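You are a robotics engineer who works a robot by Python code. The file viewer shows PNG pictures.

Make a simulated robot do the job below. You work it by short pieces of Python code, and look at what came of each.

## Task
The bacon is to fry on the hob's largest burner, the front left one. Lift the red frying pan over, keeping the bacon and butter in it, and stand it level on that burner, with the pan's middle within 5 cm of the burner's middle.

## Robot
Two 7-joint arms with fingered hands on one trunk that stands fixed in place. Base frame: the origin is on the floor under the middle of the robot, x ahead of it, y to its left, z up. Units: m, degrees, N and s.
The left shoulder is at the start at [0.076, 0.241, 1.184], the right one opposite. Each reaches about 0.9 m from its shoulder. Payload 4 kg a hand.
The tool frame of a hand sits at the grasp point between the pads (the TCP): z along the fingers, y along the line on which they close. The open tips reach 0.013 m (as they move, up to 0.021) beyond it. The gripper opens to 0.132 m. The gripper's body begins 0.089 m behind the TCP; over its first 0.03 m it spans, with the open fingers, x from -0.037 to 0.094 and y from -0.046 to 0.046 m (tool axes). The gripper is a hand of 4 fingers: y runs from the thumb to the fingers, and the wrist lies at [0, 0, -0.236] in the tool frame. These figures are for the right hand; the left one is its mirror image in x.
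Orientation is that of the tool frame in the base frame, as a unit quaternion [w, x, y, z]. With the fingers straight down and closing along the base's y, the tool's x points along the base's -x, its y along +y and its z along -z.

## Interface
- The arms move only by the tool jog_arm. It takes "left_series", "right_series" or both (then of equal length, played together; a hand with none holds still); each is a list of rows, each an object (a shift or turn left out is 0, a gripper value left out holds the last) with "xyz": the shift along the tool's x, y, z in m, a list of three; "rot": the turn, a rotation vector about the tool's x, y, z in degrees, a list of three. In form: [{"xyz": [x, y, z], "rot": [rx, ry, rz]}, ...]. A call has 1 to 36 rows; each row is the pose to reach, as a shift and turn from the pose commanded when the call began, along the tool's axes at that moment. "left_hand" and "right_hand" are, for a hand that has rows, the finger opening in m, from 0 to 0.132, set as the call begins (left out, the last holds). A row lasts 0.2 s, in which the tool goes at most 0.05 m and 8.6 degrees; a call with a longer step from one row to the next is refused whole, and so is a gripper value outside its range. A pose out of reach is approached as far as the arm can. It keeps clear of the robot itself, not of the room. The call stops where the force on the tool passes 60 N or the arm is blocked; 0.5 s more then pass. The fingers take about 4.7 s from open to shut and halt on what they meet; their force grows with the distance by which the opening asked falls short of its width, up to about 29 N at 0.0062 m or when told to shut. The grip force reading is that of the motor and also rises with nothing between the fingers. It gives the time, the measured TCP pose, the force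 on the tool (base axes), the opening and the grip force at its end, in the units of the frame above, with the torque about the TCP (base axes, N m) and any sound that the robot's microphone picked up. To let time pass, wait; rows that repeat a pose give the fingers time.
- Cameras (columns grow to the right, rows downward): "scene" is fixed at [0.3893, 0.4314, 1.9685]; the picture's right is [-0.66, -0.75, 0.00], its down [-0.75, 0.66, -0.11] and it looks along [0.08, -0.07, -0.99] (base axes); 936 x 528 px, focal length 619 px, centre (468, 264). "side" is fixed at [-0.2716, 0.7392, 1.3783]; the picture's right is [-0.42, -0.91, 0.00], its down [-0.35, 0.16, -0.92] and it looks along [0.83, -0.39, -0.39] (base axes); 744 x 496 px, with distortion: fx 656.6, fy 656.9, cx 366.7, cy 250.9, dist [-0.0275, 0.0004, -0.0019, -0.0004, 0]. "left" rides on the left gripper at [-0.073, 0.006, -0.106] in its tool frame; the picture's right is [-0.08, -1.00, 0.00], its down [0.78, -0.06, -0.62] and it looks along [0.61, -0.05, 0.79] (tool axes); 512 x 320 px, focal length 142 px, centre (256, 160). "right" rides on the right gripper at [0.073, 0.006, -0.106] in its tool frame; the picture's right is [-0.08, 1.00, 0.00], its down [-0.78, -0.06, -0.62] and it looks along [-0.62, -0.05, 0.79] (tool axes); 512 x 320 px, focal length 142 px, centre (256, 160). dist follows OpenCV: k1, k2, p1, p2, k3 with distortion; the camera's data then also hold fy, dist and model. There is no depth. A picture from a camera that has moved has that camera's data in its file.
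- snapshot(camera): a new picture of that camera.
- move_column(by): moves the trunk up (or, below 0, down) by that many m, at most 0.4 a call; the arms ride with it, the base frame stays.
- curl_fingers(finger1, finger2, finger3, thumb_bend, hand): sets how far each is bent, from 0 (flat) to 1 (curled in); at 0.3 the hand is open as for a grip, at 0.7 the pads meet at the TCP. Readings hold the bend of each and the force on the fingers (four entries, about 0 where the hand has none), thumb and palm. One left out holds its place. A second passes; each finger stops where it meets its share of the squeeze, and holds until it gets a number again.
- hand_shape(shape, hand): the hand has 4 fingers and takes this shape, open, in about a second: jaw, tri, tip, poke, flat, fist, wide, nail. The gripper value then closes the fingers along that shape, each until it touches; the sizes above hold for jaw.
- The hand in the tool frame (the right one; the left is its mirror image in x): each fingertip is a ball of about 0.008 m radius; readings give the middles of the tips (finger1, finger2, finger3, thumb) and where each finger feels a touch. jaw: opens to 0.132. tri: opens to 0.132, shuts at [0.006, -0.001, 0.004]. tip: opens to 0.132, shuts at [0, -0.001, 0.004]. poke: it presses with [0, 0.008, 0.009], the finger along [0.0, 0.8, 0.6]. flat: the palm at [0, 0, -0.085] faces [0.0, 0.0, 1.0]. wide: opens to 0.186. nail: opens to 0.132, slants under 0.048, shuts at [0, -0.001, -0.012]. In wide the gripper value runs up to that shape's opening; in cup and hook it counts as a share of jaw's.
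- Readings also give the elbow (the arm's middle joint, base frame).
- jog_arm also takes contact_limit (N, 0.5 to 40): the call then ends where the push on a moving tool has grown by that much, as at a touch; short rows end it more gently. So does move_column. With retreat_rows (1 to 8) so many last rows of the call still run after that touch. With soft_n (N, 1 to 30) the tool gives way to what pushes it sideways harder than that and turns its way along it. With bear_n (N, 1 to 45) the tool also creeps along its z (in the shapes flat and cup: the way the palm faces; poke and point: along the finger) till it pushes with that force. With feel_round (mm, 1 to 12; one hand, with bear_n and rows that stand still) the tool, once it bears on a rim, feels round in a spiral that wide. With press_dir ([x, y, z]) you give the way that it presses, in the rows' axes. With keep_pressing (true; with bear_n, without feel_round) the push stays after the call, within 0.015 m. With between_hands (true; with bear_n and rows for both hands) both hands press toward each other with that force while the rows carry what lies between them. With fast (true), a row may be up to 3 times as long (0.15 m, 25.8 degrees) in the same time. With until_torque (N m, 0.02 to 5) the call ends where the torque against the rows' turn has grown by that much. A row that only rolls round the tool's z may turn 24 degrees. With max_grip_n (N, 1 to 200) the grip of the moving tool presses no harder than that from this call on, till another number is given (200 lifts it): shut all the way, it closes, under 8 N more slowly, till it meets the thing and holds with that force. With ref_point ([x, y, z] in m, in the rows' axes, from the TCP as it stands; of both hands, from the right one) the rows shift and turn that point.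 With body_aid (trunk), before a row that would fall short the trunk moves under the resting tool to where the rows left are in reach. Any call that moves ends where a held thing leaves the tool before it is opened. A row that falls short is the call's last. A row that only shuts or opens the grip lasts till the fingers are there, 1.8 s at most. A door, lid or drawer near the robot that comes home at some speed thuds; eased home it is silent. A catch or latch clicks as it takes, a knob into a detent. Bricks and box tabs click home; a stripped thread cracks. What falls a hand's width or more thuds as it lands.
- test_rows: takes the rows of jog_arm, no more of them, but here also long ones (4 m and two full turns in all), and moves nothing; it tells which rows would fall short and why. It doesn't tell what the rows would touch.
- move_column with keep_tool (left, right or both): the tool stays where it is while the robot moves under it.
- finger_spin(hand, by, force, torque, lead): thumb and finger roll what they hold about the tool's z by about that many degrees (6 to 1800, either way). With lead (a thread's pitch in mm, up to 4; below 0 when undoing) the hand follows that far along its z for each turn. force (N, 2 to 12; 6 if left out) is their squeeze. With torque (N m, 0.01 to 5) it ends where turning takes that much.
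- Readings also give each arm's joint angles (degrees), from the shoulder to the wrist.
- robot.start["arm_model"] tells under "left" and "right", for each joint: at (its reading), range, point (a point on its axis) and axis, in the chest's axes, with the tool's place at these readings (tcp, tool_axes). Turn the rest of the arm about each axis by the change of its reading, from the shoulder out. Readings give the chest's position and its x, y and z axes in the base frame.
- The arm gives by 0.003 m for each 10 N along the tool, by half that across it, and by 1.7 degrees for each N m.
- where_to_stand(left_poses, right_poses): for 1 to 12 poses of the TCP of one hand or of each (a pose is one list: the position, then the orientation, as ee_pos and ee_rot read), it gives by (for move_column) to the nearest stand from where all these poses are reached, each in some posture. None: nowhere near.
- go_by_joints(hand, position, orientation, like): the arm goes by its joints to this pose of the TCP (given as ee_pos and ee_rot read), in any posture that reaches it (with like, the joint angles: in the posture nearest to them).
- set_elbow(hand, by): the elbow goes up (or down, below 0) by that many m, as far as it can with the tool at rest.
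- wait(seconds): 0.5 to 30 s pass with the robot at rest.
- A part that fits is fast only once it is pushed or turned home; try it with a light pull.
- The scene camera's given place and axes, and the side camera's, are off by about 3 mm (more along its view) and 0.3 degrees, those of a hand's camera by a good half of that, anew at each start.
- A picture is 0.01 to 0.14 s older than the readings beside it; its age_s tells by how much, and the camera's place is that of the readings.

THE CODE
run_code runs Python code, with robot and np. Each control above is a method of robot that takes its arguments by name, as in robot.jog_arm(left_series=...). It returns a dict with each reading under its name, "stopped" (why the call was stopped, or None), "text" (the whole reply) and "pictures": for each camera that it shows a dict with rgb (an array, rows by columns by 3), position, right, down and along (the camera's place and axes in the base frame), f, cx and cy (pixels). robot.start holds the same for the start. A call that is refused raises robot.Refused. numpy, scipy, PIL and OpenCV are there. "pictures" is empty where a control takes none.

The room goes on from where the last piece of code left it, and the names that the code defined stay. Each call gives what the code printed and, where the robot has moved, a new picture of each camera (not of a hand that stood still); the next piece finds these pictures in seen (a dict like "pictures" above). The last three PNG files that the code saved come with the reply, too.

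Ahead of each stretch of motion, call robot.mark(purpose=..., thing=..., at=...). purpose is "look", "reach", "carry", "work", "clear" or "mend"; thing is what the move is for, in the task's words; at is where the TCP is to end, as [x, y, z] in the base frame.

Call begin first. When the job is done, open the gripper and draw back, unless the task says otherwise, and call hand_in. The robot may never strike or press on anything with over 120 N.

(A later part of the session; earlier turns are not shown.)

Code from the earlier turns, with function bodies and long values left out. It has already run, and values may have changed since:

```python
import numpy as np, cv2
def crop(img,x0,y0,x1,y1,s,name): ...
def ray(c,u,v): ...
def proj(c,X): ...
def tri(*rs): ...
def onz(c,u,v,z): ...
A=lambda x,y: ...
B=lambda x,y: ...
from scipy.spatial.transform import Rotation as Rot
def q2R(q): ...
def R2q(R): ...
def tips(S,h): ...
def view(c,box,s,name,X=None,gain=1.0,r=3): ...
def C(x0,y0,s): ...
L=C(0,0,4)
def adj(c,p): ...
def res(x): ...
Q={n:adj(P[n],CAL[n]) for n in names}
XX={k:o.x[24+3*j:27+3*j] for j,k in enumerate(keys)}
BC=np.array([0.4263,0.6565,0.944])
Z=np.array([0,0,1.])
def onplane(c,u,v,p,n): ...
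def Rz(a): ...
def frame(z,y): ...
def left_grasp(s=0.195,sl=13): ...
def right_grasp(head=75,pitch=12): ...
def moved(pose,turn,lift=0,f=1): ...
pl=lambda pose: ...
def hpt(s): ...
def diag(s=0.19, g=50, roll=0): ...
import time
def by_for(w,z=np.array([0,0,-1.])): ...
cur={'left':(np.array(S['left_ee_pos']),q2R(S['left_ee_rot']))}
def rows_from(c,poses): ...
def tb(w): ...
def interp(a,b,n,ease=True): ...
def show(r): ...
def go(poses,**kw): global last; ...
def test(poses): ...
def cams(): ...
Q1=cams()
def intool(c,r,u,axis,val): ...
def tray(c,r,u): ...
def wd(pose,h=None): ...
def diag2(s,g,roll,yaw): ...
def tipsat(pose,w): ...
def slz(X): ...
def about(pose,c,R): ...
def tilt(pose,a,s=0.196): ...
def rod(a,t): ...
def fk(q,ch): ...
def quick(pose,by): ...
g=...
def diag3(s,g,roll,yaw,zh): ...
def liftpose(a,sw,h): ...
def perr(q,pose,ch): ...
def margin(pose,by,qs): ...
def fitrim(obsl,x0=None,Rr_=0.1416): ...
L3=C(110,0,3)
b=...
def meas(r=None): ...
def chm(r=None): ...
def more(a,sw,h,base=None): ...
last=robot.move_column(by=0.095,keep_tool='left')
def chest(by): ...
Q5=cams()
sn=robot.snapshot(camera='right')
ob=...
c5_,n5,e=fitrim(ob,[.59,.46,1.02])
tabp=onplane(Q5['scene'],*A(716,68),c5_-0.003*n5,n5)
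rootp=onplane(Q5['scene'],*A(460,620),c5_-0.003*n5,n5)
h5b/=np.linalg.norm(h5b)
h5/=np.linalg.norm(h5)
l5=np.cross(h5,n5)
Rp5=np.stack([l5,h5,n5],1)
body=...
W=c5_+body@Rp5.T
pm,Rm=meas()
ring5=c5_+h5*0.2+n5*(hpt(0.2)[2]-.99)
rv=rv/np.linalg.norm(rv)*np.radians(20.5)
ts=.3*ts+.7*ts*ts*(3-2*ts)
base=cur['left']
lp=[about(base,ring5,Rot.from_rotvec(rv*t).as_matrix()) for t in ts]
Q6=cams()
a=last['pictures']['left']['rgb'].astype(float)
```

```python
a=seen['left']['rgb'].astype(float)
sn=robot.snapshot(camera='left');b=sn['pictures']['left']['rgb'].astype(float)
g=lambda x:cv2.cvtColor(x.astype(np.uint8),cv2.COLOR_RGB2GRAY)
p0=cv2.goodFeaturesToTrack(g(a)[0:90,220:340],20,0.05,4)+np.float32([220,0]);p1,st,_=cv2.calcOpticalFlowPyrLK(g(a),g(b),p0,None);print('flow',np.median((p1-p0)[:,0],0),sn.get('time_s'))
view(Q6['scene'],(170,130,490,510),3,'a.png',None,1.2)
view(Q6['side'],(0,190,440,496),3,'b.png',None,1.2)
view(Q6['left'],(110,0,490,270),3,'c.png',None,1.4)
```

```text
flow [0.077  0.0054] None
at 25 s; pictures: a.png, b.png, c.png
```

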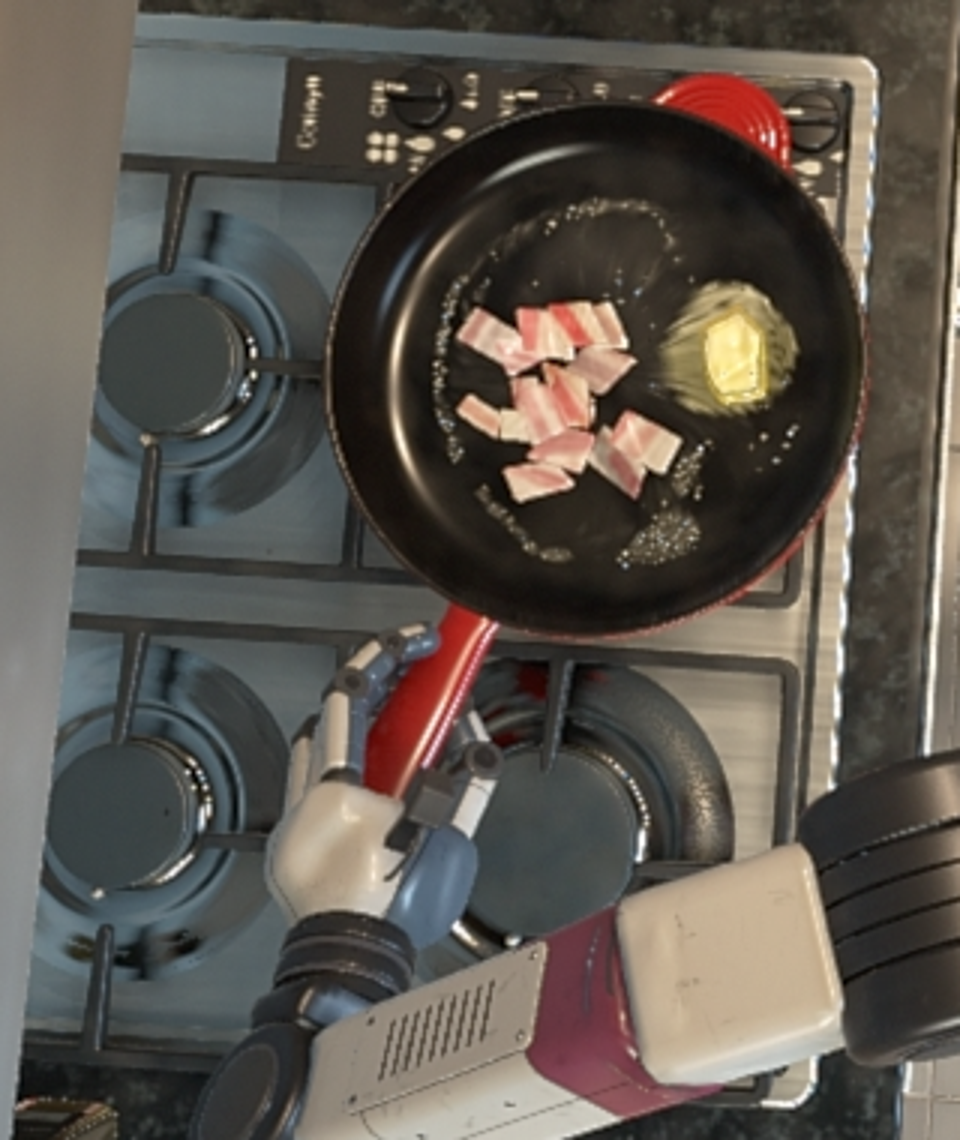

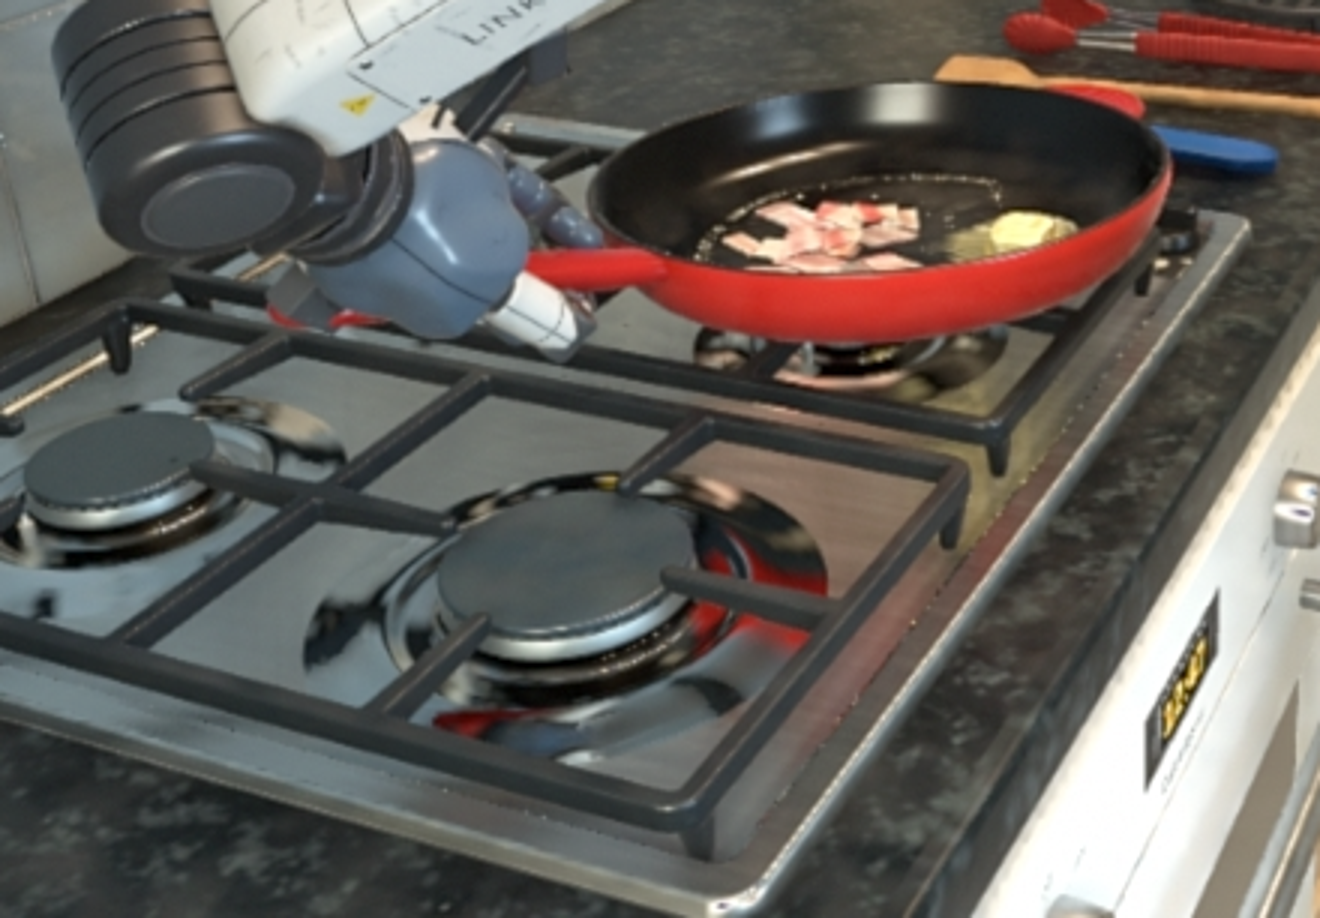

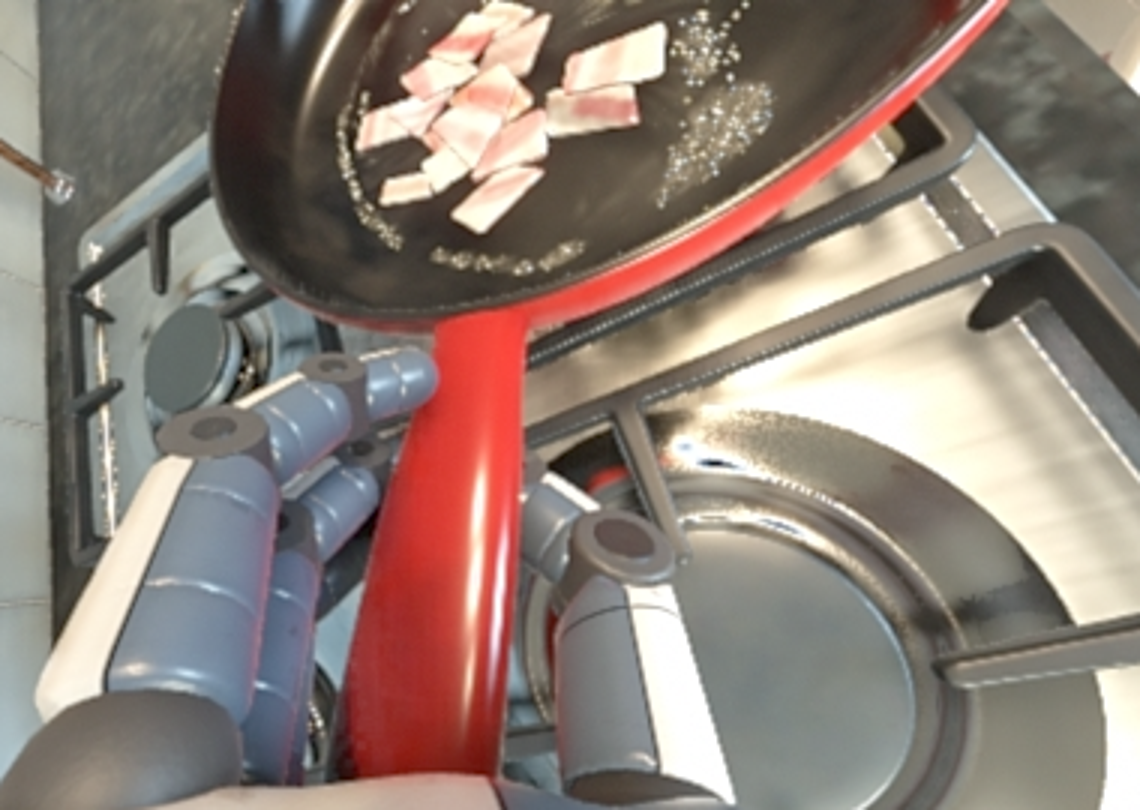

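```python
ob=[(Q6['scene'],[A(*p) for p in [(326,375),(346,275),(400,190),(495,122),(600,101),(700,118),(790,178),(845,265),(864,365),(840,475),(770,572),(680,620),(590,632),(480,612),(400,560),(345,470)]]),
(Q6['side'],[B(*p) for p in [(587,200),(630,145),(730,107),(850,85),(960,82),(1070,98),(1145,128),(1170,165),(1135,207),(1050,245),(950,265),(850,273),(750,271),(660,254)]]),
(Q6['left'],[L3(*p) for p in [(241,10),(214,100),(213,200),(260,277),(350,318),(450,316),(560,287),(700,222),(830,138),(980,15)]])]
c6_,n6,e=fitrim(ob,[.59,.46,1.01]);print(c6_,n6,e,np.degrees(np.arccos(n6[2])))
tabp=onplane(Q6['scene'],*A(745,82),c6_-0.003*n6,n6);rootp=onplane(Q6['scene'],*A(476,612),c6_-0.003*n6,n6)
h6=rootp-tabp;h6/=np.linalg.norm(h6);l6=np.cross(h6,n6);Rp6=np.stack([l6,h6,n6],1)
print('heading',np.degrees(np.arctan2(h6[1],h6[0])),'handle-up pitch',np.degrees(np.arcsin(h6[2])),'roll',np.degrees(np.arcsin(l6[2])))
W=c6_+body@Rp6.T;print(W[W[:,2].argmin()])
base6=cur['left']
TG=BC+np.array([-0.003,0.0015,0])   # between the burner's middle and the shifted grate's middle
lev=np.cross(n6,Z)
def carry(f,turn,z,k=1):
    R=Rz(turn)@Rot.from_rotvec(lev*k).as_matrix()
    c=c6_+(TG-c6_)*f;c[2]=z
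    return c+R@(base6[0]-c6_),R@base6[1]
qn=np.array(last['left_joint angles'])
for TT in (25,30,35,40,45):
    ps=[carry(f,TT*(1-(1-f)**1.3),1.018) for f in (0.1,.25,.5,.75,1)]+[carry(1,TT,0.985)]
    q=qn.copy();out=[]
    for p in ps:
        m,q=margin(p,-.07,q);out.append('%.3f/%3d'%(quick(p,-.07)[0],m))
    print(TT,out,robot.test_rows(left_series=rows_from(cur['left'],ps))['text'].split('\n')[0],'wrist',[(p[0]-.236*p[1][:,2]).round(2).tolist() for p in ps])
```

```text
[0.5933 0.4622 1.0069] [ 0.0546 -0.0034  0.9985] 1.1690594442482598 3.1332744043078287
heading 112.87780572509926 handle-up pitch 1.3977835349243235 roll -2.803655914523023
[0.6949 0.4494 0.9552]
25 ['0.579/ 19', '0.571/ 17', '0.568/ 15', '0.577/ 12', '0.602/  9', '0.601/ 11'] every row is in reach wrist [[0.35, 0.77, 1.15], [0.31, 0.78, 1.15], [0.23, 0.8, 1.15], [0.17, 0.82, 1.15], [0.11, 0.84, 1.15], [0.11, 0.84, 1.11]]
30 ['0.575/ 19', '0.563/ 17', '0.552/ 15', '0.554/ 13', '0.575/ 10', '0.574/ 12'] every row is in reach wrist [[0.35, 0.77, 1.15], [0.3, 0.77, 1.15], [0.22, 0.78, 1.15], [0.15, 0.79, 1.15], [0.1, 0.81, 1.15], [0.1, 0.81, 1.11]]
35 ['0.572/ 19', '0.554/ 17', '0.535/ 15', '0.530/ 13', '0.547/ 11', '0.545/ 13'] every row is in reach wrist [[0.35, 0.76, 1.15], [0.29, 0.77, 1.15], [0.21, 0.77, 1.15], [0.14, 0.77, 1.15], [0.08, 0.79, 1.15], [0.08, 0.79, 1.11]]
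40 ['0.568/ 19', '0.545/ 18', '0.518/ 16', '0.506/ 14', '0.517/ 12', '0.516/ 14'] every row is in reach wrist [[0.34, 0.76, 1.15], [0.29, 0.76, 1.15], [0.2, 0.75, 1.15], [0.13, 0.75, 1.15], [0.07, 0.76, 1.15], [0.07, 0.76, 1.11]]
45 ['0.565/ 19', '0.536/ 18', '0.500/ 16', '0.481/ 14', '0.487/ 13', '0.486/ 15'] every row is in reach wrist [[0.34, 0.76, 1.15], [0.28, 0.75, 1.15], [0.19, 0.73, 1.15], [0.12, 0.72, 1.15], [0.07, 0.72, 1.15], [0.07, 0.72, 1.11]]
at 25 s; pictures: scene, side
```

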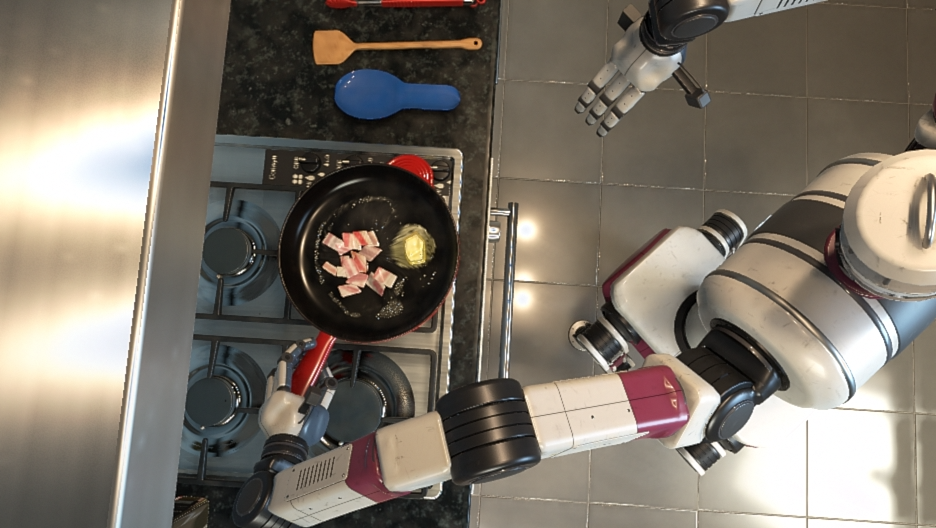

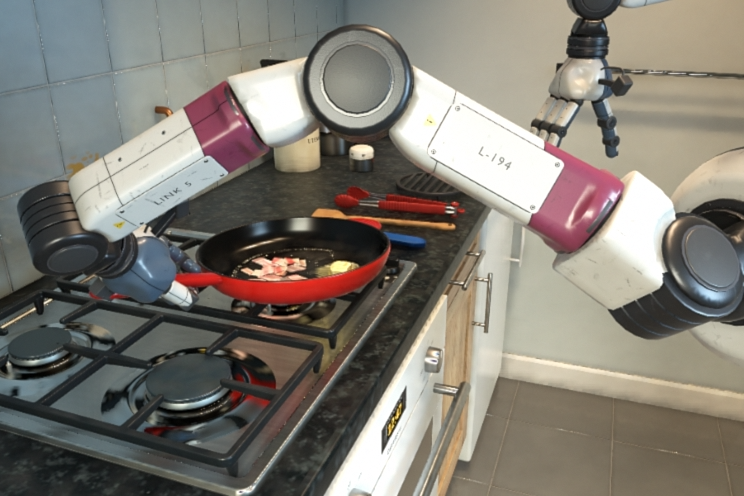

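```python
TT=27;N=24
sm=lambda t:(lambda u:u*u*(3-2*u))(np.clip(t,0,1))
path=[]
for i in range(1,N+1):
    t=i/N;f=sm((t-0.04)/0.96)
    z=c6_[2]+(1.02-c6_[2])*sm(t/0.3)-0.012*sm((t-0.7)/0.3)
    path.append(carry(f,TT*(1-(1-f)**1.3),z,sm(t/0.3)))
if test(path):
    robot.mark(purpose='carry',thing='red frying pan',at=[float(v) for v in carry(1,TT,0.99)[0]])
    go(path);print(path[-1][0],R2q(path[-1][1]))
```

```text
every row is in reach
left fingertips at the last pose, as now bent (base frame): [[0.303, 0.772, 1.019], [0.295, 0.784, 1.001], [0.28, 0.797, 0.987], [0.287, 0.775, 0.995]]
stopped: None
time_s: 30.1
left_ee_pos: [0.2892, 0.7797, 1.0043]
left_ee_rot: [0.461, 0.369, 0.803, 0.081]
left_force: [1.1, -1.5, -16.4]
left_moment: [2.28, 0.69, -0.07]
left_grip_width: 0.0
left_finger_force: 29.1
left_shape: jaw
left_bend: [0.72, 0.71, 0.72, 0.71]
left_finger forces: [12.4, 11.3, 31.0, 0.0, 63.1, 11.1]
left_fingertips: [[-0.0225, 0.0038, 0.0024], [0.0, 0.0038, 0.0072], [0.0232, 0.0051, 0.0018], [0.0003, -0.0091, 0.0049]]
left_touch: [[-0.0195, 0.0006, 0.0033], [-0.0026, 0.0021, 0.0015], [0.0273, 0.0287, -0.0705], [-0.005, -0.0146, -0.0141]]
left_joint angles: [150.5, 58.4, -92.2, 66.0, 89.8, -106.1, -78.3]
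left_elbow: [0.2074, 0.5515, 1.2444]
right_ee_pos: [0.503, 0.0212, 1.1156]
left joints allow a turn about the tool's z of: [90.0, -250.0]
trunk travel left (down, up): [-0.145, 0.206]
chest position: [0.0885, 0.001, 1.1339]
chest axes: [[0.9753, -0.0002, -0.221], [0.0, 1.0, -0.0011], [0.221, 0.0011, 0.9753]]
[0.2919 0.7839 1.0028] [np.float64(0.4537654947475684), np.float64(0.3782733610305492), np.float64(0.8019502174231946), np.float64(0.08878056592541801)]
at 30 s; pictures: scene, left, side
```

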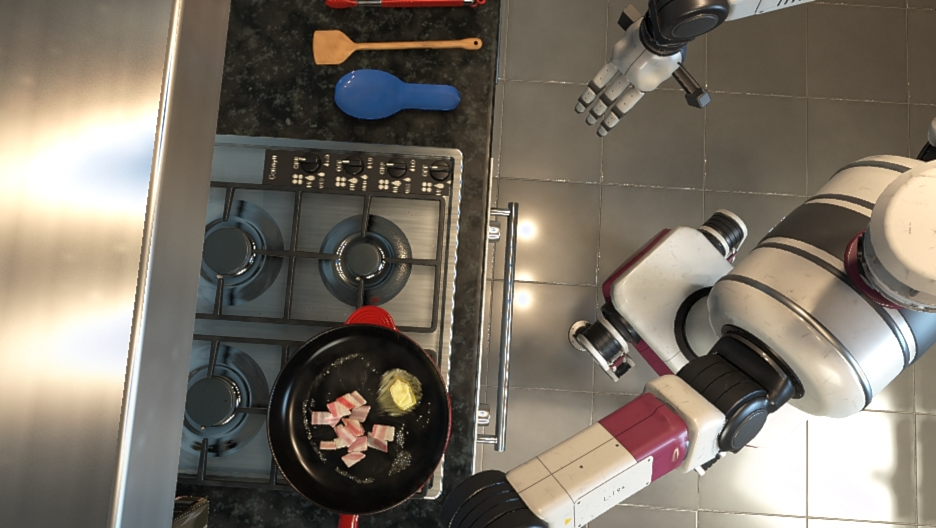

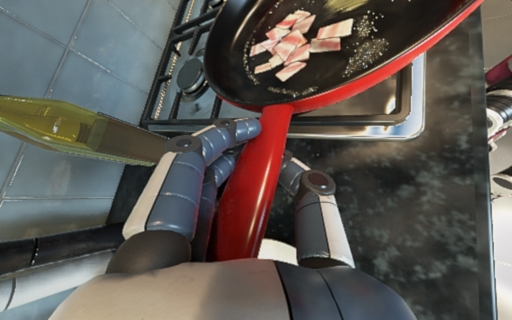

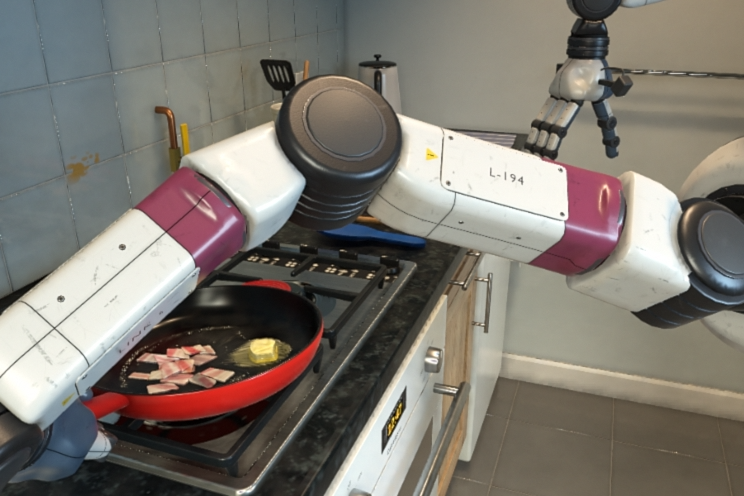

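```python
r7=last;Q7=cams()
view(Q7['scene'],(170,280,490,528),4,'a.png',list(XX.values())[1:15],1.2)
view(Q7['side'],(0,190,440,496),3,'b.png',list(XX.values())[1:15],1.2)
view(Q7['left'],(110,0,490,270),3,'c.png',None,1.4)
```

```text
at 30 s; pictures: a.png, b.png, c.png
```

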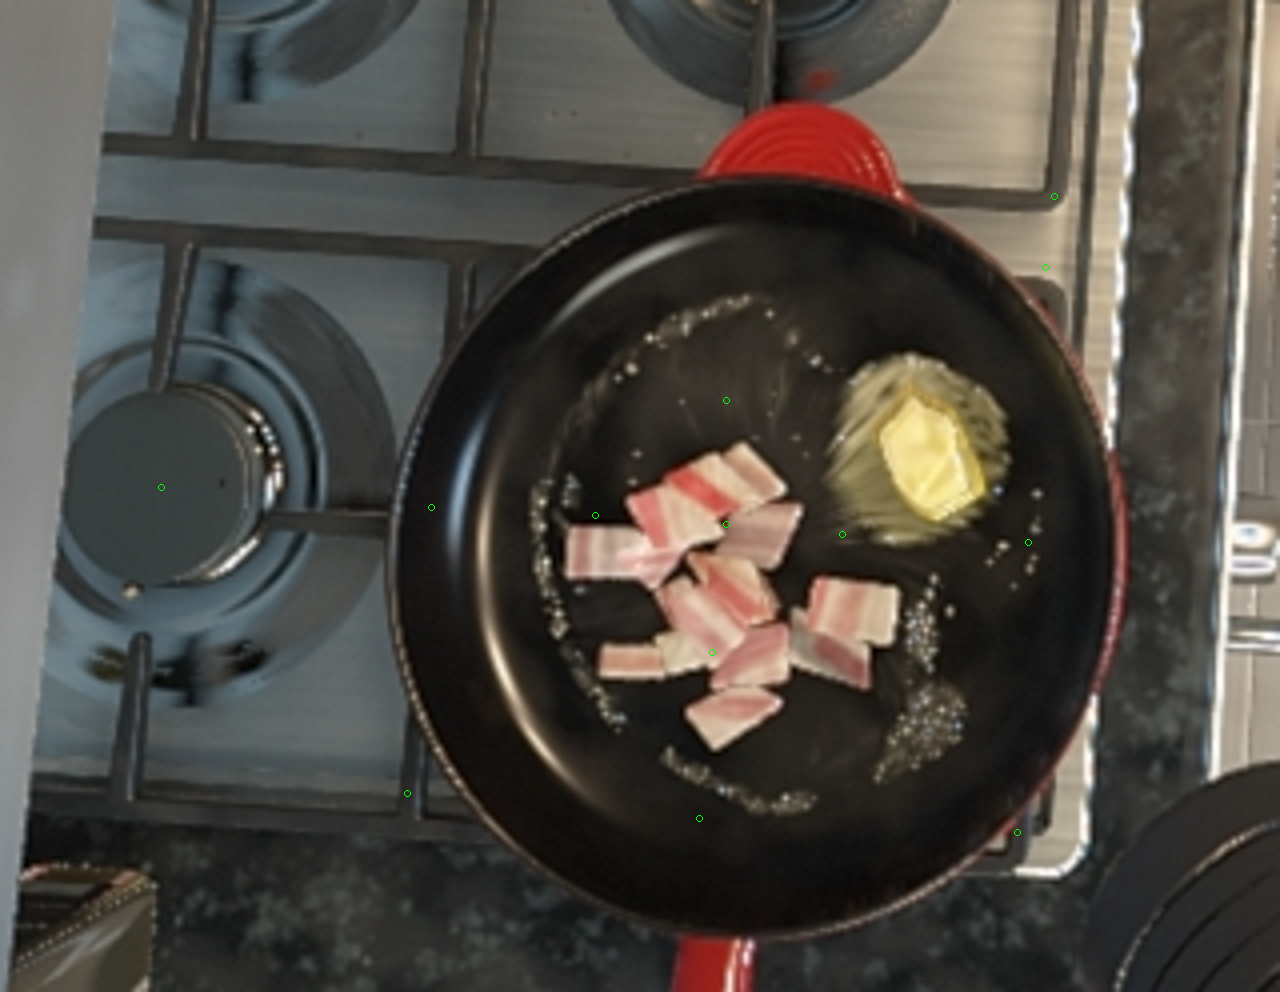

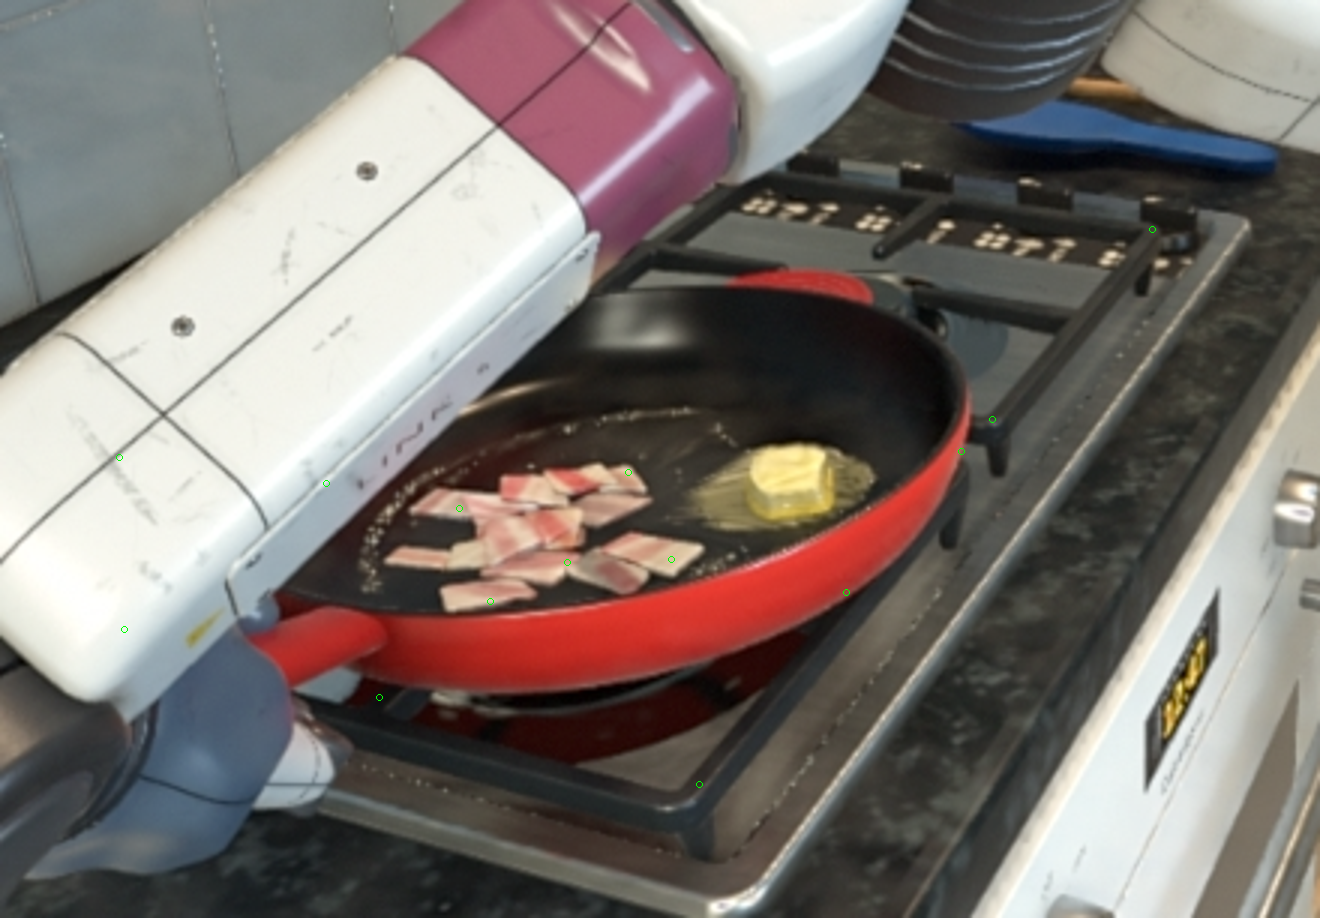

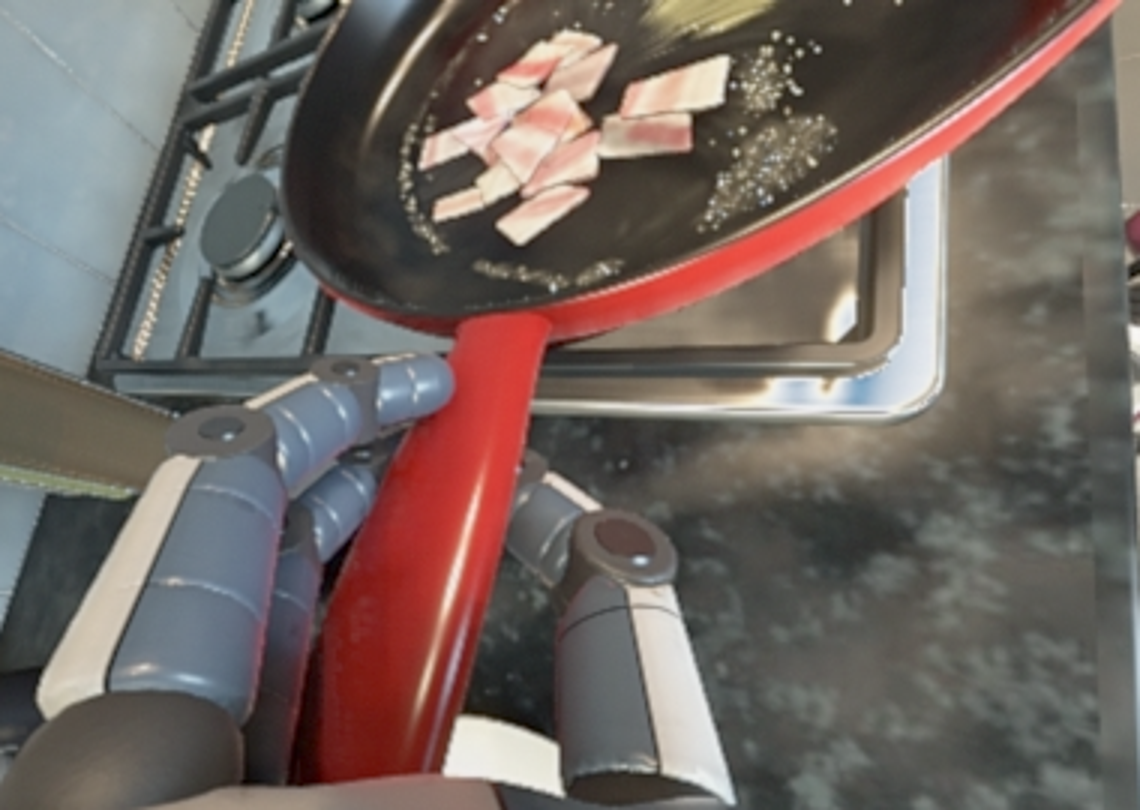

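```python
A4=C(170,280,4)
ob=[(Q7['scene'],[A4(*p) for p in [(387,560),(410,435),(480,310),(600,215),(760,176),(900,200),(1020,290),(1090,410),(1117,550),(1090,700),(1010,825),(900,905),(770,936),(620,912),(500,830),(415,700)]]),
(Q7['side'],[B(*p) for p in [(600,292),(700,286),(800,290),(900,315),(955,360),(965,410),(925,465),(850,519),(750,564),(650,591),(550,608),(450,614),(350,607)]]),
(Q7['left'],[L3(*p) for p in [(340,10),(295,110),(281,200),(310,270),(380,312),(480,318),(600,289),(700,254),(850,180),(1000,84),(1085,15)]])]
c7_,n7,e=fitrim(ob,[.42,.66,1.0]);print(c7_,n7,e,np.degrees(np.arccos(n7[2])),'off',c7_-BC)
tabp=onplane(Q7['scene'],*A4(810,103),c7_-0.003*n7,n7);rootp=onplane(Q7['scene'],*A4(716,936),c7_-0.003*n7,n7)
h7=rootp-tabp;h7/=np.linalg.norm(h7);l7=np.cross(h7,n7);Rp7=np.stack([l7,h7,n7],1)
print('heading',np.degrees(np.arctan2(h7[1],h7[0])),'handle-up pitch',np.degrees(np.arcsin(h7[2])),'roll',np.degrees(np.arcsin(l7[2])))
W=c7_+body@Rp7.T;print(W[W[:,2].argmin()])
# plate and board on the counter
for u in [(180,555),(240,513),(350,545),(440,595),(420,714),(280,665)]: print('plate',onz(Q['left'],*L(*u),0.925))
for u in [(377,275),(430,250),(484,275),(450,298)]: print('plate2',onz(Q1['left'],*u,0.925))
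print(perr(np.array(last['left_joint angles']),cur['left'],chm()))
```

```text
[0.4103 0.6403 1.    ] [0.0871 0.0168 0.9961] 0.9064927765481922 5.092264309109596 off [-0.016  -0.0162  0.056 ]
heading 133.47019301011852 handle-up pitch 2.7440618970193005 roll -4.286383201380356
[0.508  0.6641 0.9449]
plate [0.1985 0.9732 0.925 ]
plate [0.234 0.909 0.925]
plate [0.2151 0.8538 0.925 ]
plate [0.178  0.8164 0.925 ]
plate [0.0521 0.9001 0.925 ]
plate [0.1005 0.9776 0.925 ]
plate2 [0.2064 0.9547 0.925 ]
plate2 [0.1876 0.8196 0.925 ]
plate2 [0.076  0.8333 0.925 ]
plate2 [0.0523 0.936  0.925 ]
[-3.3893 -4.9614  1.2408 -5.0173 -1.0284  1.2205]
at 30 s; pictures: none, as the robot has not moved
```

```python
base7=cur['left'];lev7=np.cross(n7,Z)
h7f=np.array([h7[0],h7[1],0]);h7f/=np.linalg.norm(h7f);l7f=np.cross(h7f,Z)
def place(t):
    R=Rot.from_rotvec(lev7*sm(t/0.4)).as_matrix()
    c=c7_+(TG-c7_)*sm((t-0.1)/0.5);c[2]=c7_[2]+0.003*sm(t/0.3)-0.016*sm((t-0.5)/0.5)
    p=(c+R@(base7[0]-c7_),R@base7[1])
    return about(p,c+0.2*h7f+0.008*Z,Rot.from_rotvec(l7f*np.radians(3)*sm((t-0.7)/0.3)).as_matrix())
path=[place(i/14) for i in range(1,15)]
if test(path):
    robot.mark(purpose='carry',thing='red frying pan',at=[float(v) for v in path[-1][0]])
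    go(path);print(path[-1][0],R2q(path[-1][1]))
```

```text
every row is in reach
left fingertips at the last pose, as now bent (base frame): [[0.311, 0.786, 0.996], [0.309, 0.802, 0.979], [0.298, 0.82, 0.968], [0.301, 0.793, 0.973]]
stopped: None
time_s: 33.2
left_ee_pos: [0.2999, 0.7981, 0.9884]
left_ee_rot: [0.488, 0.377, 0.78, 0.109]
left_force: [-2.8, 0.6, -3.6]
left_moment: [1.05, 0.17, -0.26]
left_grip_width: 0.0
left_finger_force: 29.1
left_shape: jaw
left_bend: [0.72, 0.71, 0.72, 0.71]
left_finger forces: [17.5, 0.3, 20.3, 0.0, 34.3, 6.6]
left_fingertips: [[-0.0235, 0.0045, 0.0022], [0.0009, 0.0036, 0.0053], [0.0232, 0.0051, 0.0018], [-0.0003, -0.009, 0.0038]]
left_touch: [[-0.0189, 0.0017, 0.0034], -, [0.027, 0.0284, -0.0683], [-0.0053, -0.0148, -0.0156]]
left_joint angles: [151.8, 63.6, -87.8, 59.6, 91.2, -103.1, -78.9]
left_elbow: [0.1873, 0.5625, 1.2217]
right_ee_pos: [0.502, 0.0204, 1.1168]
left joints allow a turn about the tool's z of: [90.0, -250.0]
trunk travel left (down, up): [-0.145, 0.206]
chest position: [0.0873, 0.0005, 1.1342]
chest axes: [[0.9756, 0.0, -0.2195], [0.0, 1.0, -0.0002], [0.2195, 0.0002, 0.9756]]
[0.3045 0.8021 0.9811] [np.float64(0.4636659396034493), np.float64(0.38895259069106264), np.float64(0.7869895058269643), np.float64(0.11990536420274074)]
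at 33 s; pictures: scene, left, side
```

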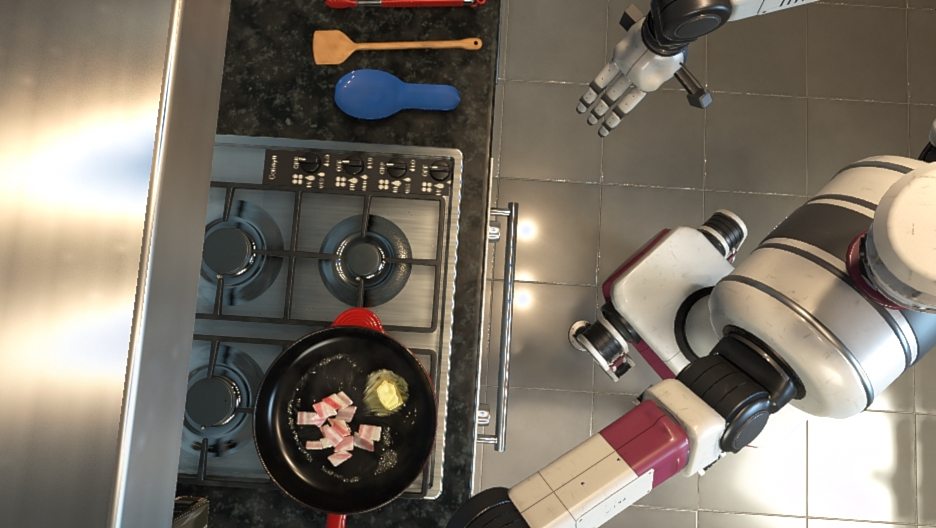

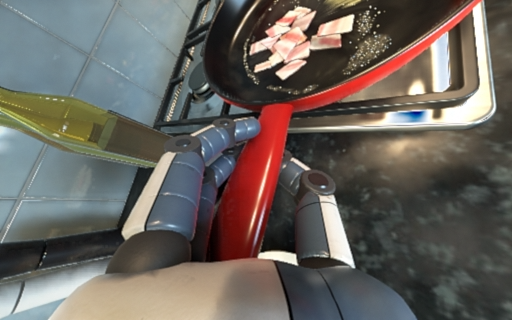

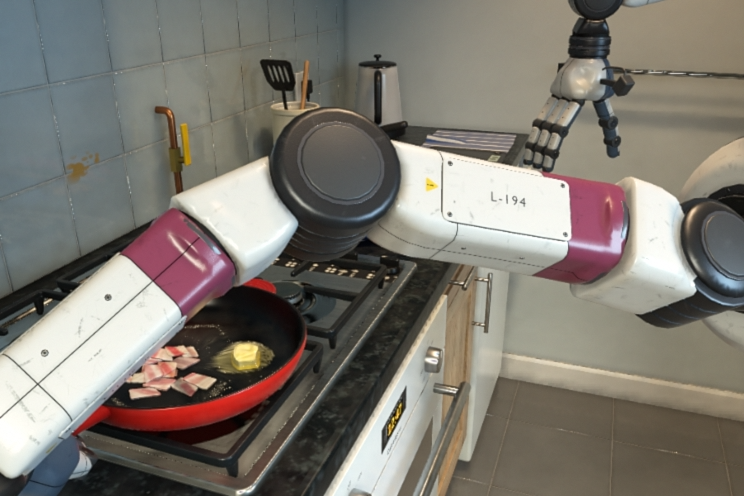

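```python
r8=last;Q8=cams()
ringp=lambda c:[c+0.1416*np.array([np.cos(a),np.sin(a),0]) for a in np.radians(np.arange(0,360,15))]
cc=np.array([TG[0],TG[1],0.99])
view(Q8['scene'],(170,280,490,528),4,'a.png',ringp(cc),1.2)
view(Q8['side'],(0,190,440,496),3,'b.png',ringp(cc),1.2)
view(Q8['left'],(110,0,490,270),3,'c.png',ringp(cc),1.4)
pm,Rm=meas()
for s in (.15,.187,.22,.25,.3): print(s,Rm.T@(cc+h7f*s+Z*(hpt(s)[2]-.99)-pm),cur['left'][1].T@(cc+h7f*s+Z*(hpt(s)[2]-.99)-cur['left'][0]))
print(Rm,Rm.T@-Z)
```

```text
0.15 [-0.0245 -0.0135  0.0247] [-0.0324 -0.0135  0.0166]
0.187 [-0.0061 -0.0021 -0.0067] [-0.0121 -0.0031 -0.014 ]
0.22 [ 0.0108  0.0076 -0.0344] [ 0.0064  0.0057 -0.041 ]
0.25 [ 0.0269  0.0159 -0.0591] [ 0.0239  0.0132 -0.0649]
0.3 [ 0.0543  0.0292 -0.0997] [ 0.0537  0.0251 -0.1042]
[[-0.2399  0.4815  0.843 ]
 [ 0.6941  0.6922 -0.1978]
 [-0.6787  0.5377 -0.5002]] [ 0.6787 -0.5377  0.5002]
at 33 s; pictures: a.png, b.png, c.png
```

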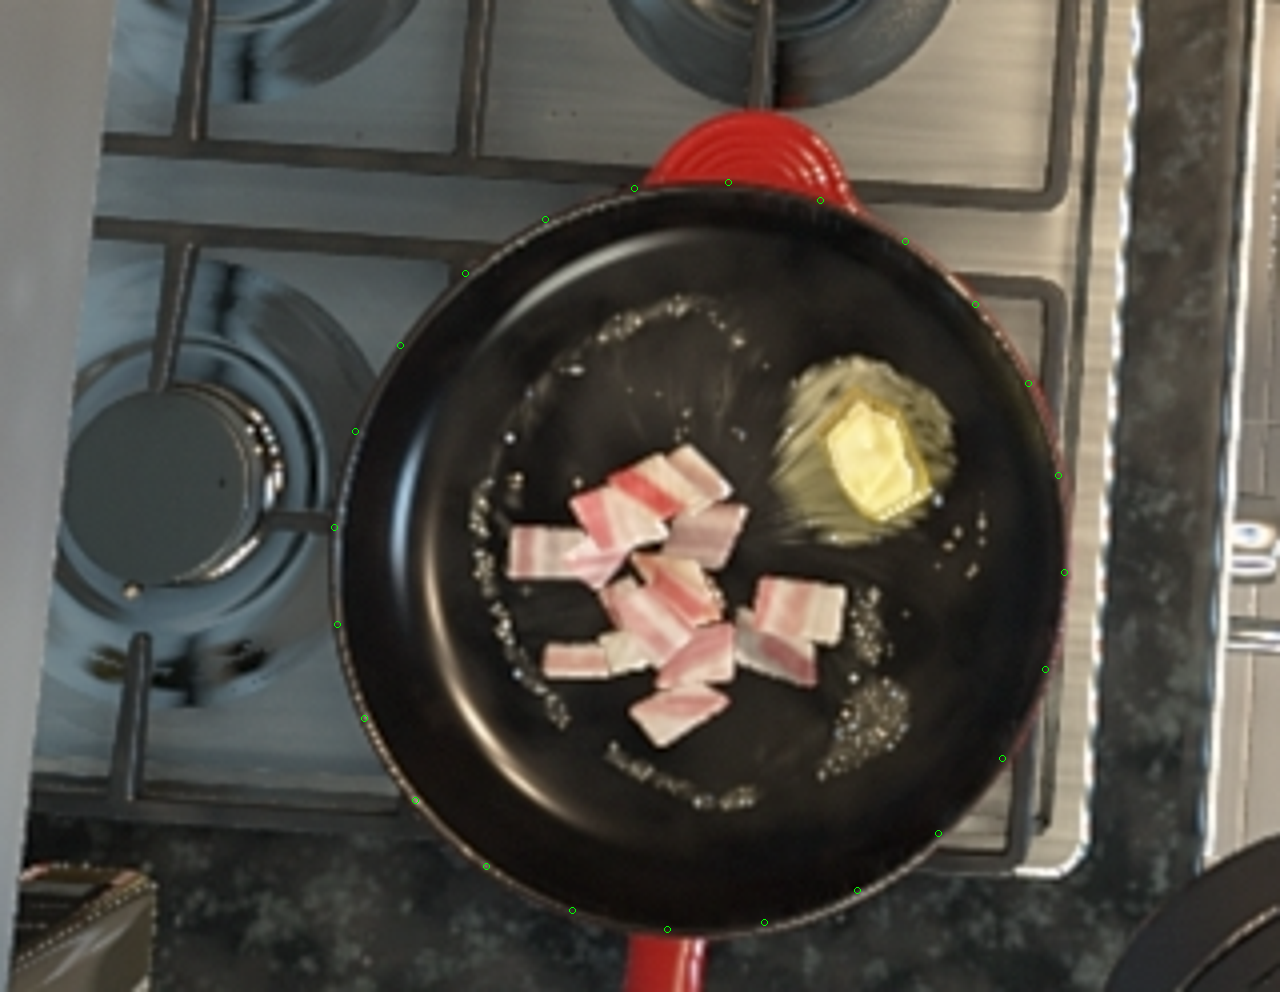

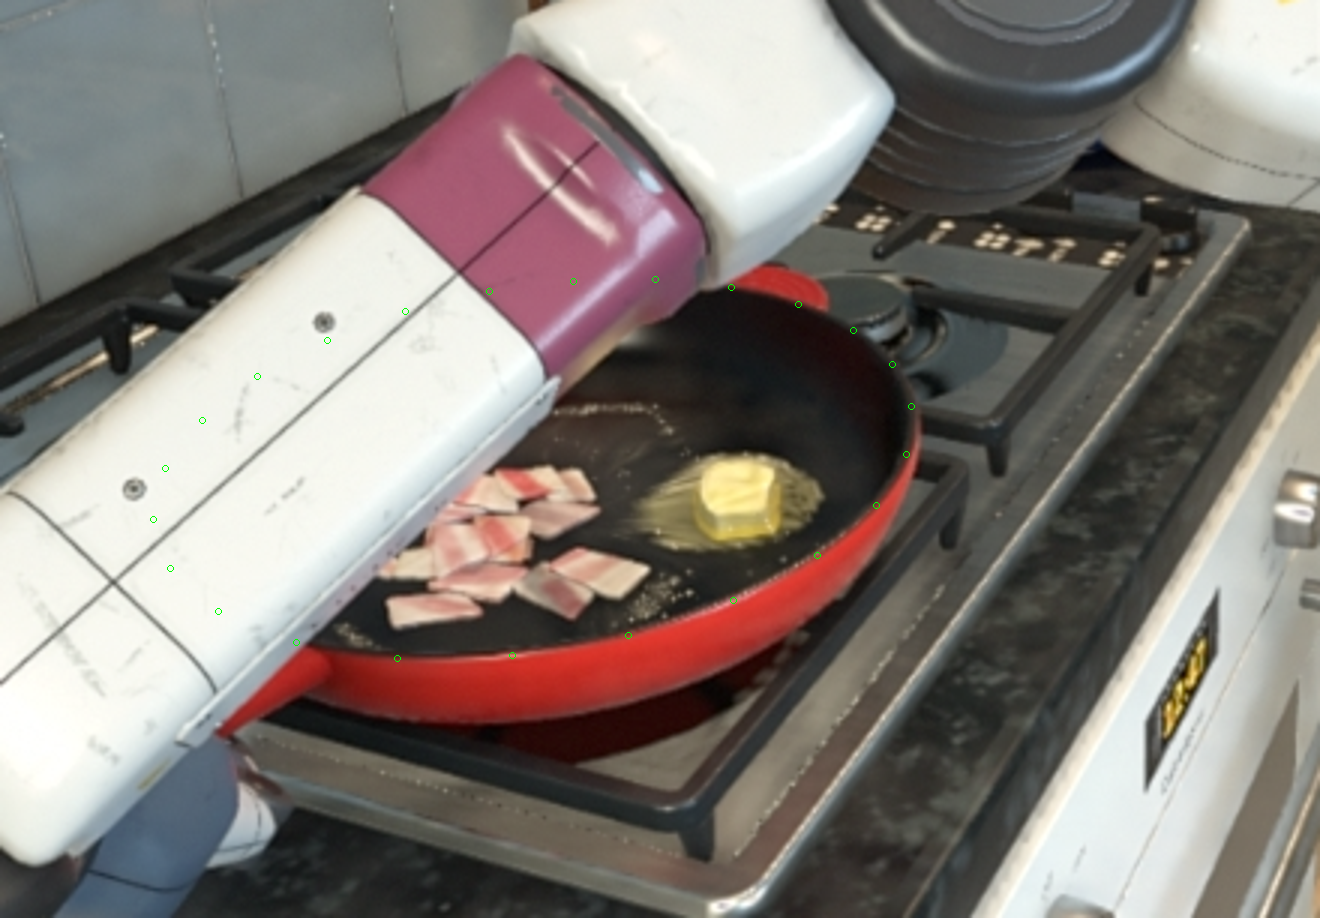

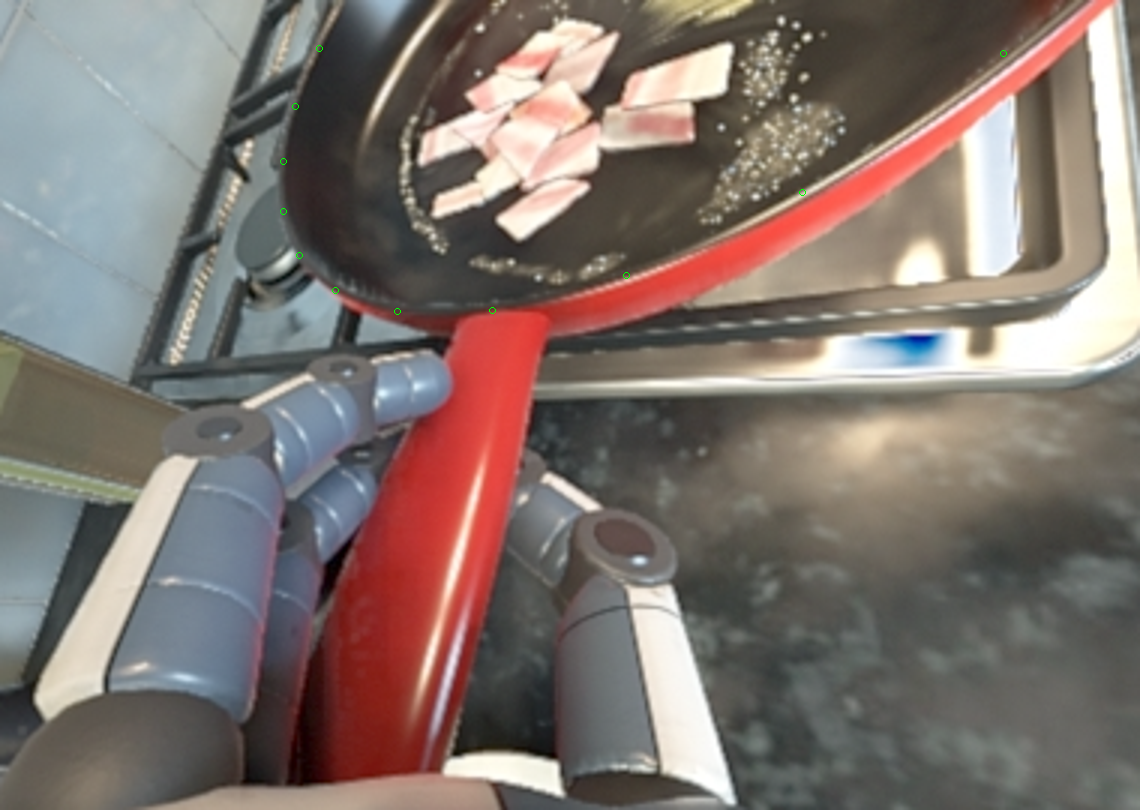

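```python
b8=cur['left'];d8=b8[1]@np.array([-0.55,0,-0.835])
path=[]
for i in range(1,25):
    T_=i*0.2
    u=sm((T_-2.4)/2.4)
    p=b8[0]+Z*0.006*sm((T_-0.4)/1.0)+d8*0.17*u+np.array([0,-0.04,0])*sm((u-0.4)/0.6)
    path.append((p,Rot.from_rotvec(l7f*np.radians(12)*sm((u-0.3)/0.7)).as_matrix()@b8[1]))
print(path[-1][0],path[-1][0]-.236*path[-1][1][:,2])
if test(path):
    robot.mark(purpose='clear',thing='handle of the red frying pan',at=[float(v) for v in path[-1][0]])
    go(path,left_hand=0.11)
```

```text
[0.2127 0.7189 1.1235] [0.0391 0.7376 1.2823]
every row is in reach
left fingertips at the last pose, as now bent (base frame): [[0.222, 0.701, 1.135], [0.216, 0.719, 1.121], [0.205, 0.738, 1.114], [0.207, 0.711, 1.115]]
stopped: None
time_s: 40.9
left_ee_pos: [0.2096, 0.716, 1.1221]
left_ee_rot: [0.378, 0.431, 0.806, 0.149]
left_force: [0.1, -1.0, -1.0]
left_moment: [0.01, 0.02, -0.03]
left_grip_width: 0.1097
left_finger_force: 0.1
left_shape: jaw
left_bend: [0.37, 0.37, 0.37, 0.37]
left_finger forces: [0.0, 0.0, 0.0, 0.0, 0.0, 0.1]
left_fingertips: [[-0.0233, 0.0617, 0.0052], [0.0002, 0.0625, 0.0057], [0.0225, 0.0623, 0.0053], [0.0, -0.0649, 0.0043]]
left_joint angles: [161.1, 40.6, -113.8, 86.7, 79.2, -110.6, -95.4]
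left_elbow: [0.2222, 0.4872, 1.3432]
right_ee_pos: [0.5026, 0.0215, 1.1174]
left joints allow a turn about the tool's z of: [70.0, -260.0]
trunk travel left (down, up): [-0.145, 0.206]
chest position: [0.0874, 0.0005, 1.1342]
chest axes: [[0.9756, -0.0001, -0.2197], [0.0, 1.0, -0.0003], [0.2197, 0.0002, 0.9756]]
at 41 s; pictures: scene, left, side
```

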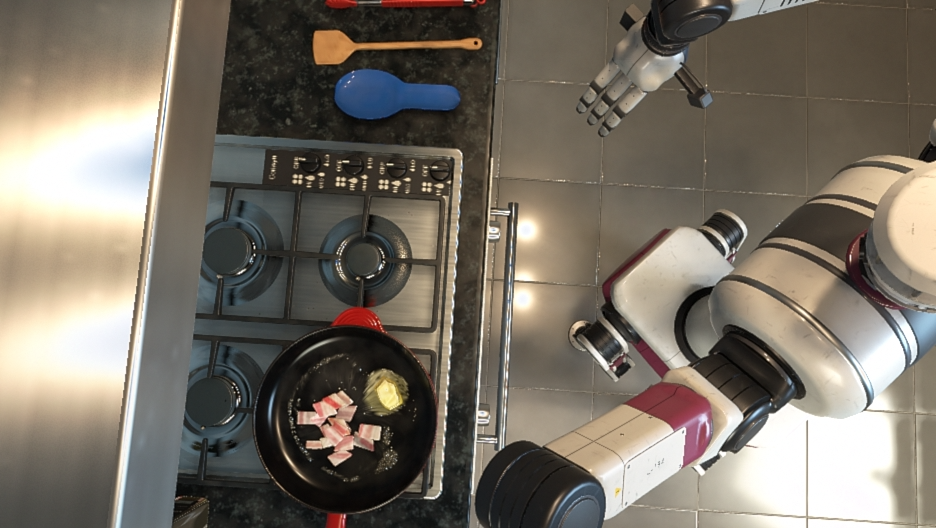

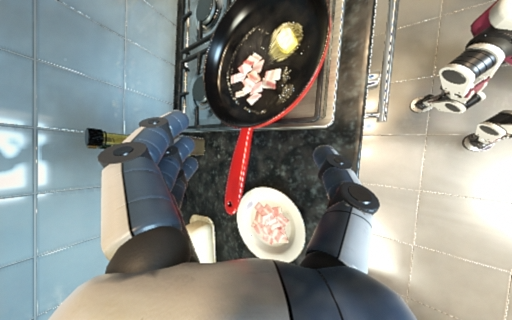

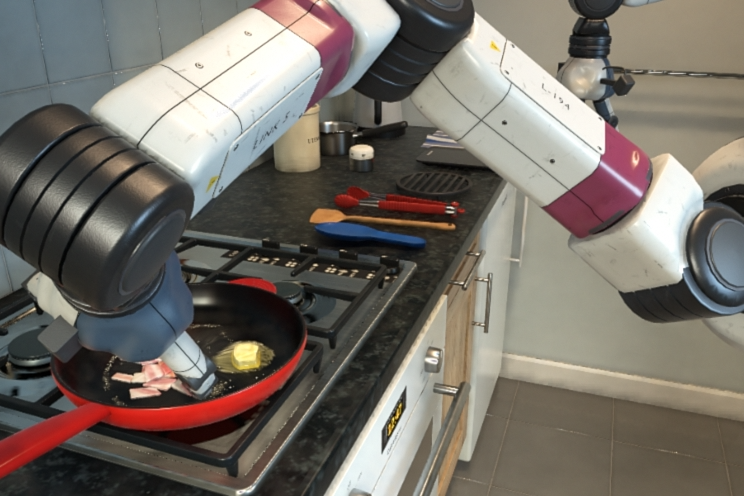

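```python
Q9=cams()
view(Q9['scene'],(170,130,490,528),3,'a.png',ringp(cc),1.2)
view(Q9['side'],(0,190,440,496),3,'b.png',ringp(cc),1.2)
plate=[onz(Q['left'],*L(*u),0.925) for u in [(180,555),(240,513),(350,545),(440,595),(420,714),(280,665)]]
view(Q9['left'],(70,0,400,280),4,'c.png',ringp(cc)+plate,1.2)
ob=[(Q9['scene'],[A4(*p) for p in [(330,560),(355,435),(465,277),(635,192),(728,185),(905,243),(1026,384),(1063,572),(1002,760),(857,895),(667,935),(486,870),(362,720)]]),
(Q9['side'],[B(*p) for p in [(731,288),(853,330),(911,406),(876,505),(734,599),(512,655),(397,658)]])]
c9,n9,e=fitrim(ob,cc);print(c9,np.linalg.norm((c9-BC)[:2]),np.degrees(np.arccos(n9[2])),e)
```

```text
[0.4224 0.6588 0.991 ] 0.00448770667099642 0.17612730549311567 0.3369528514517039
at 41 s; pictures: a.png, b.png, c.png
```

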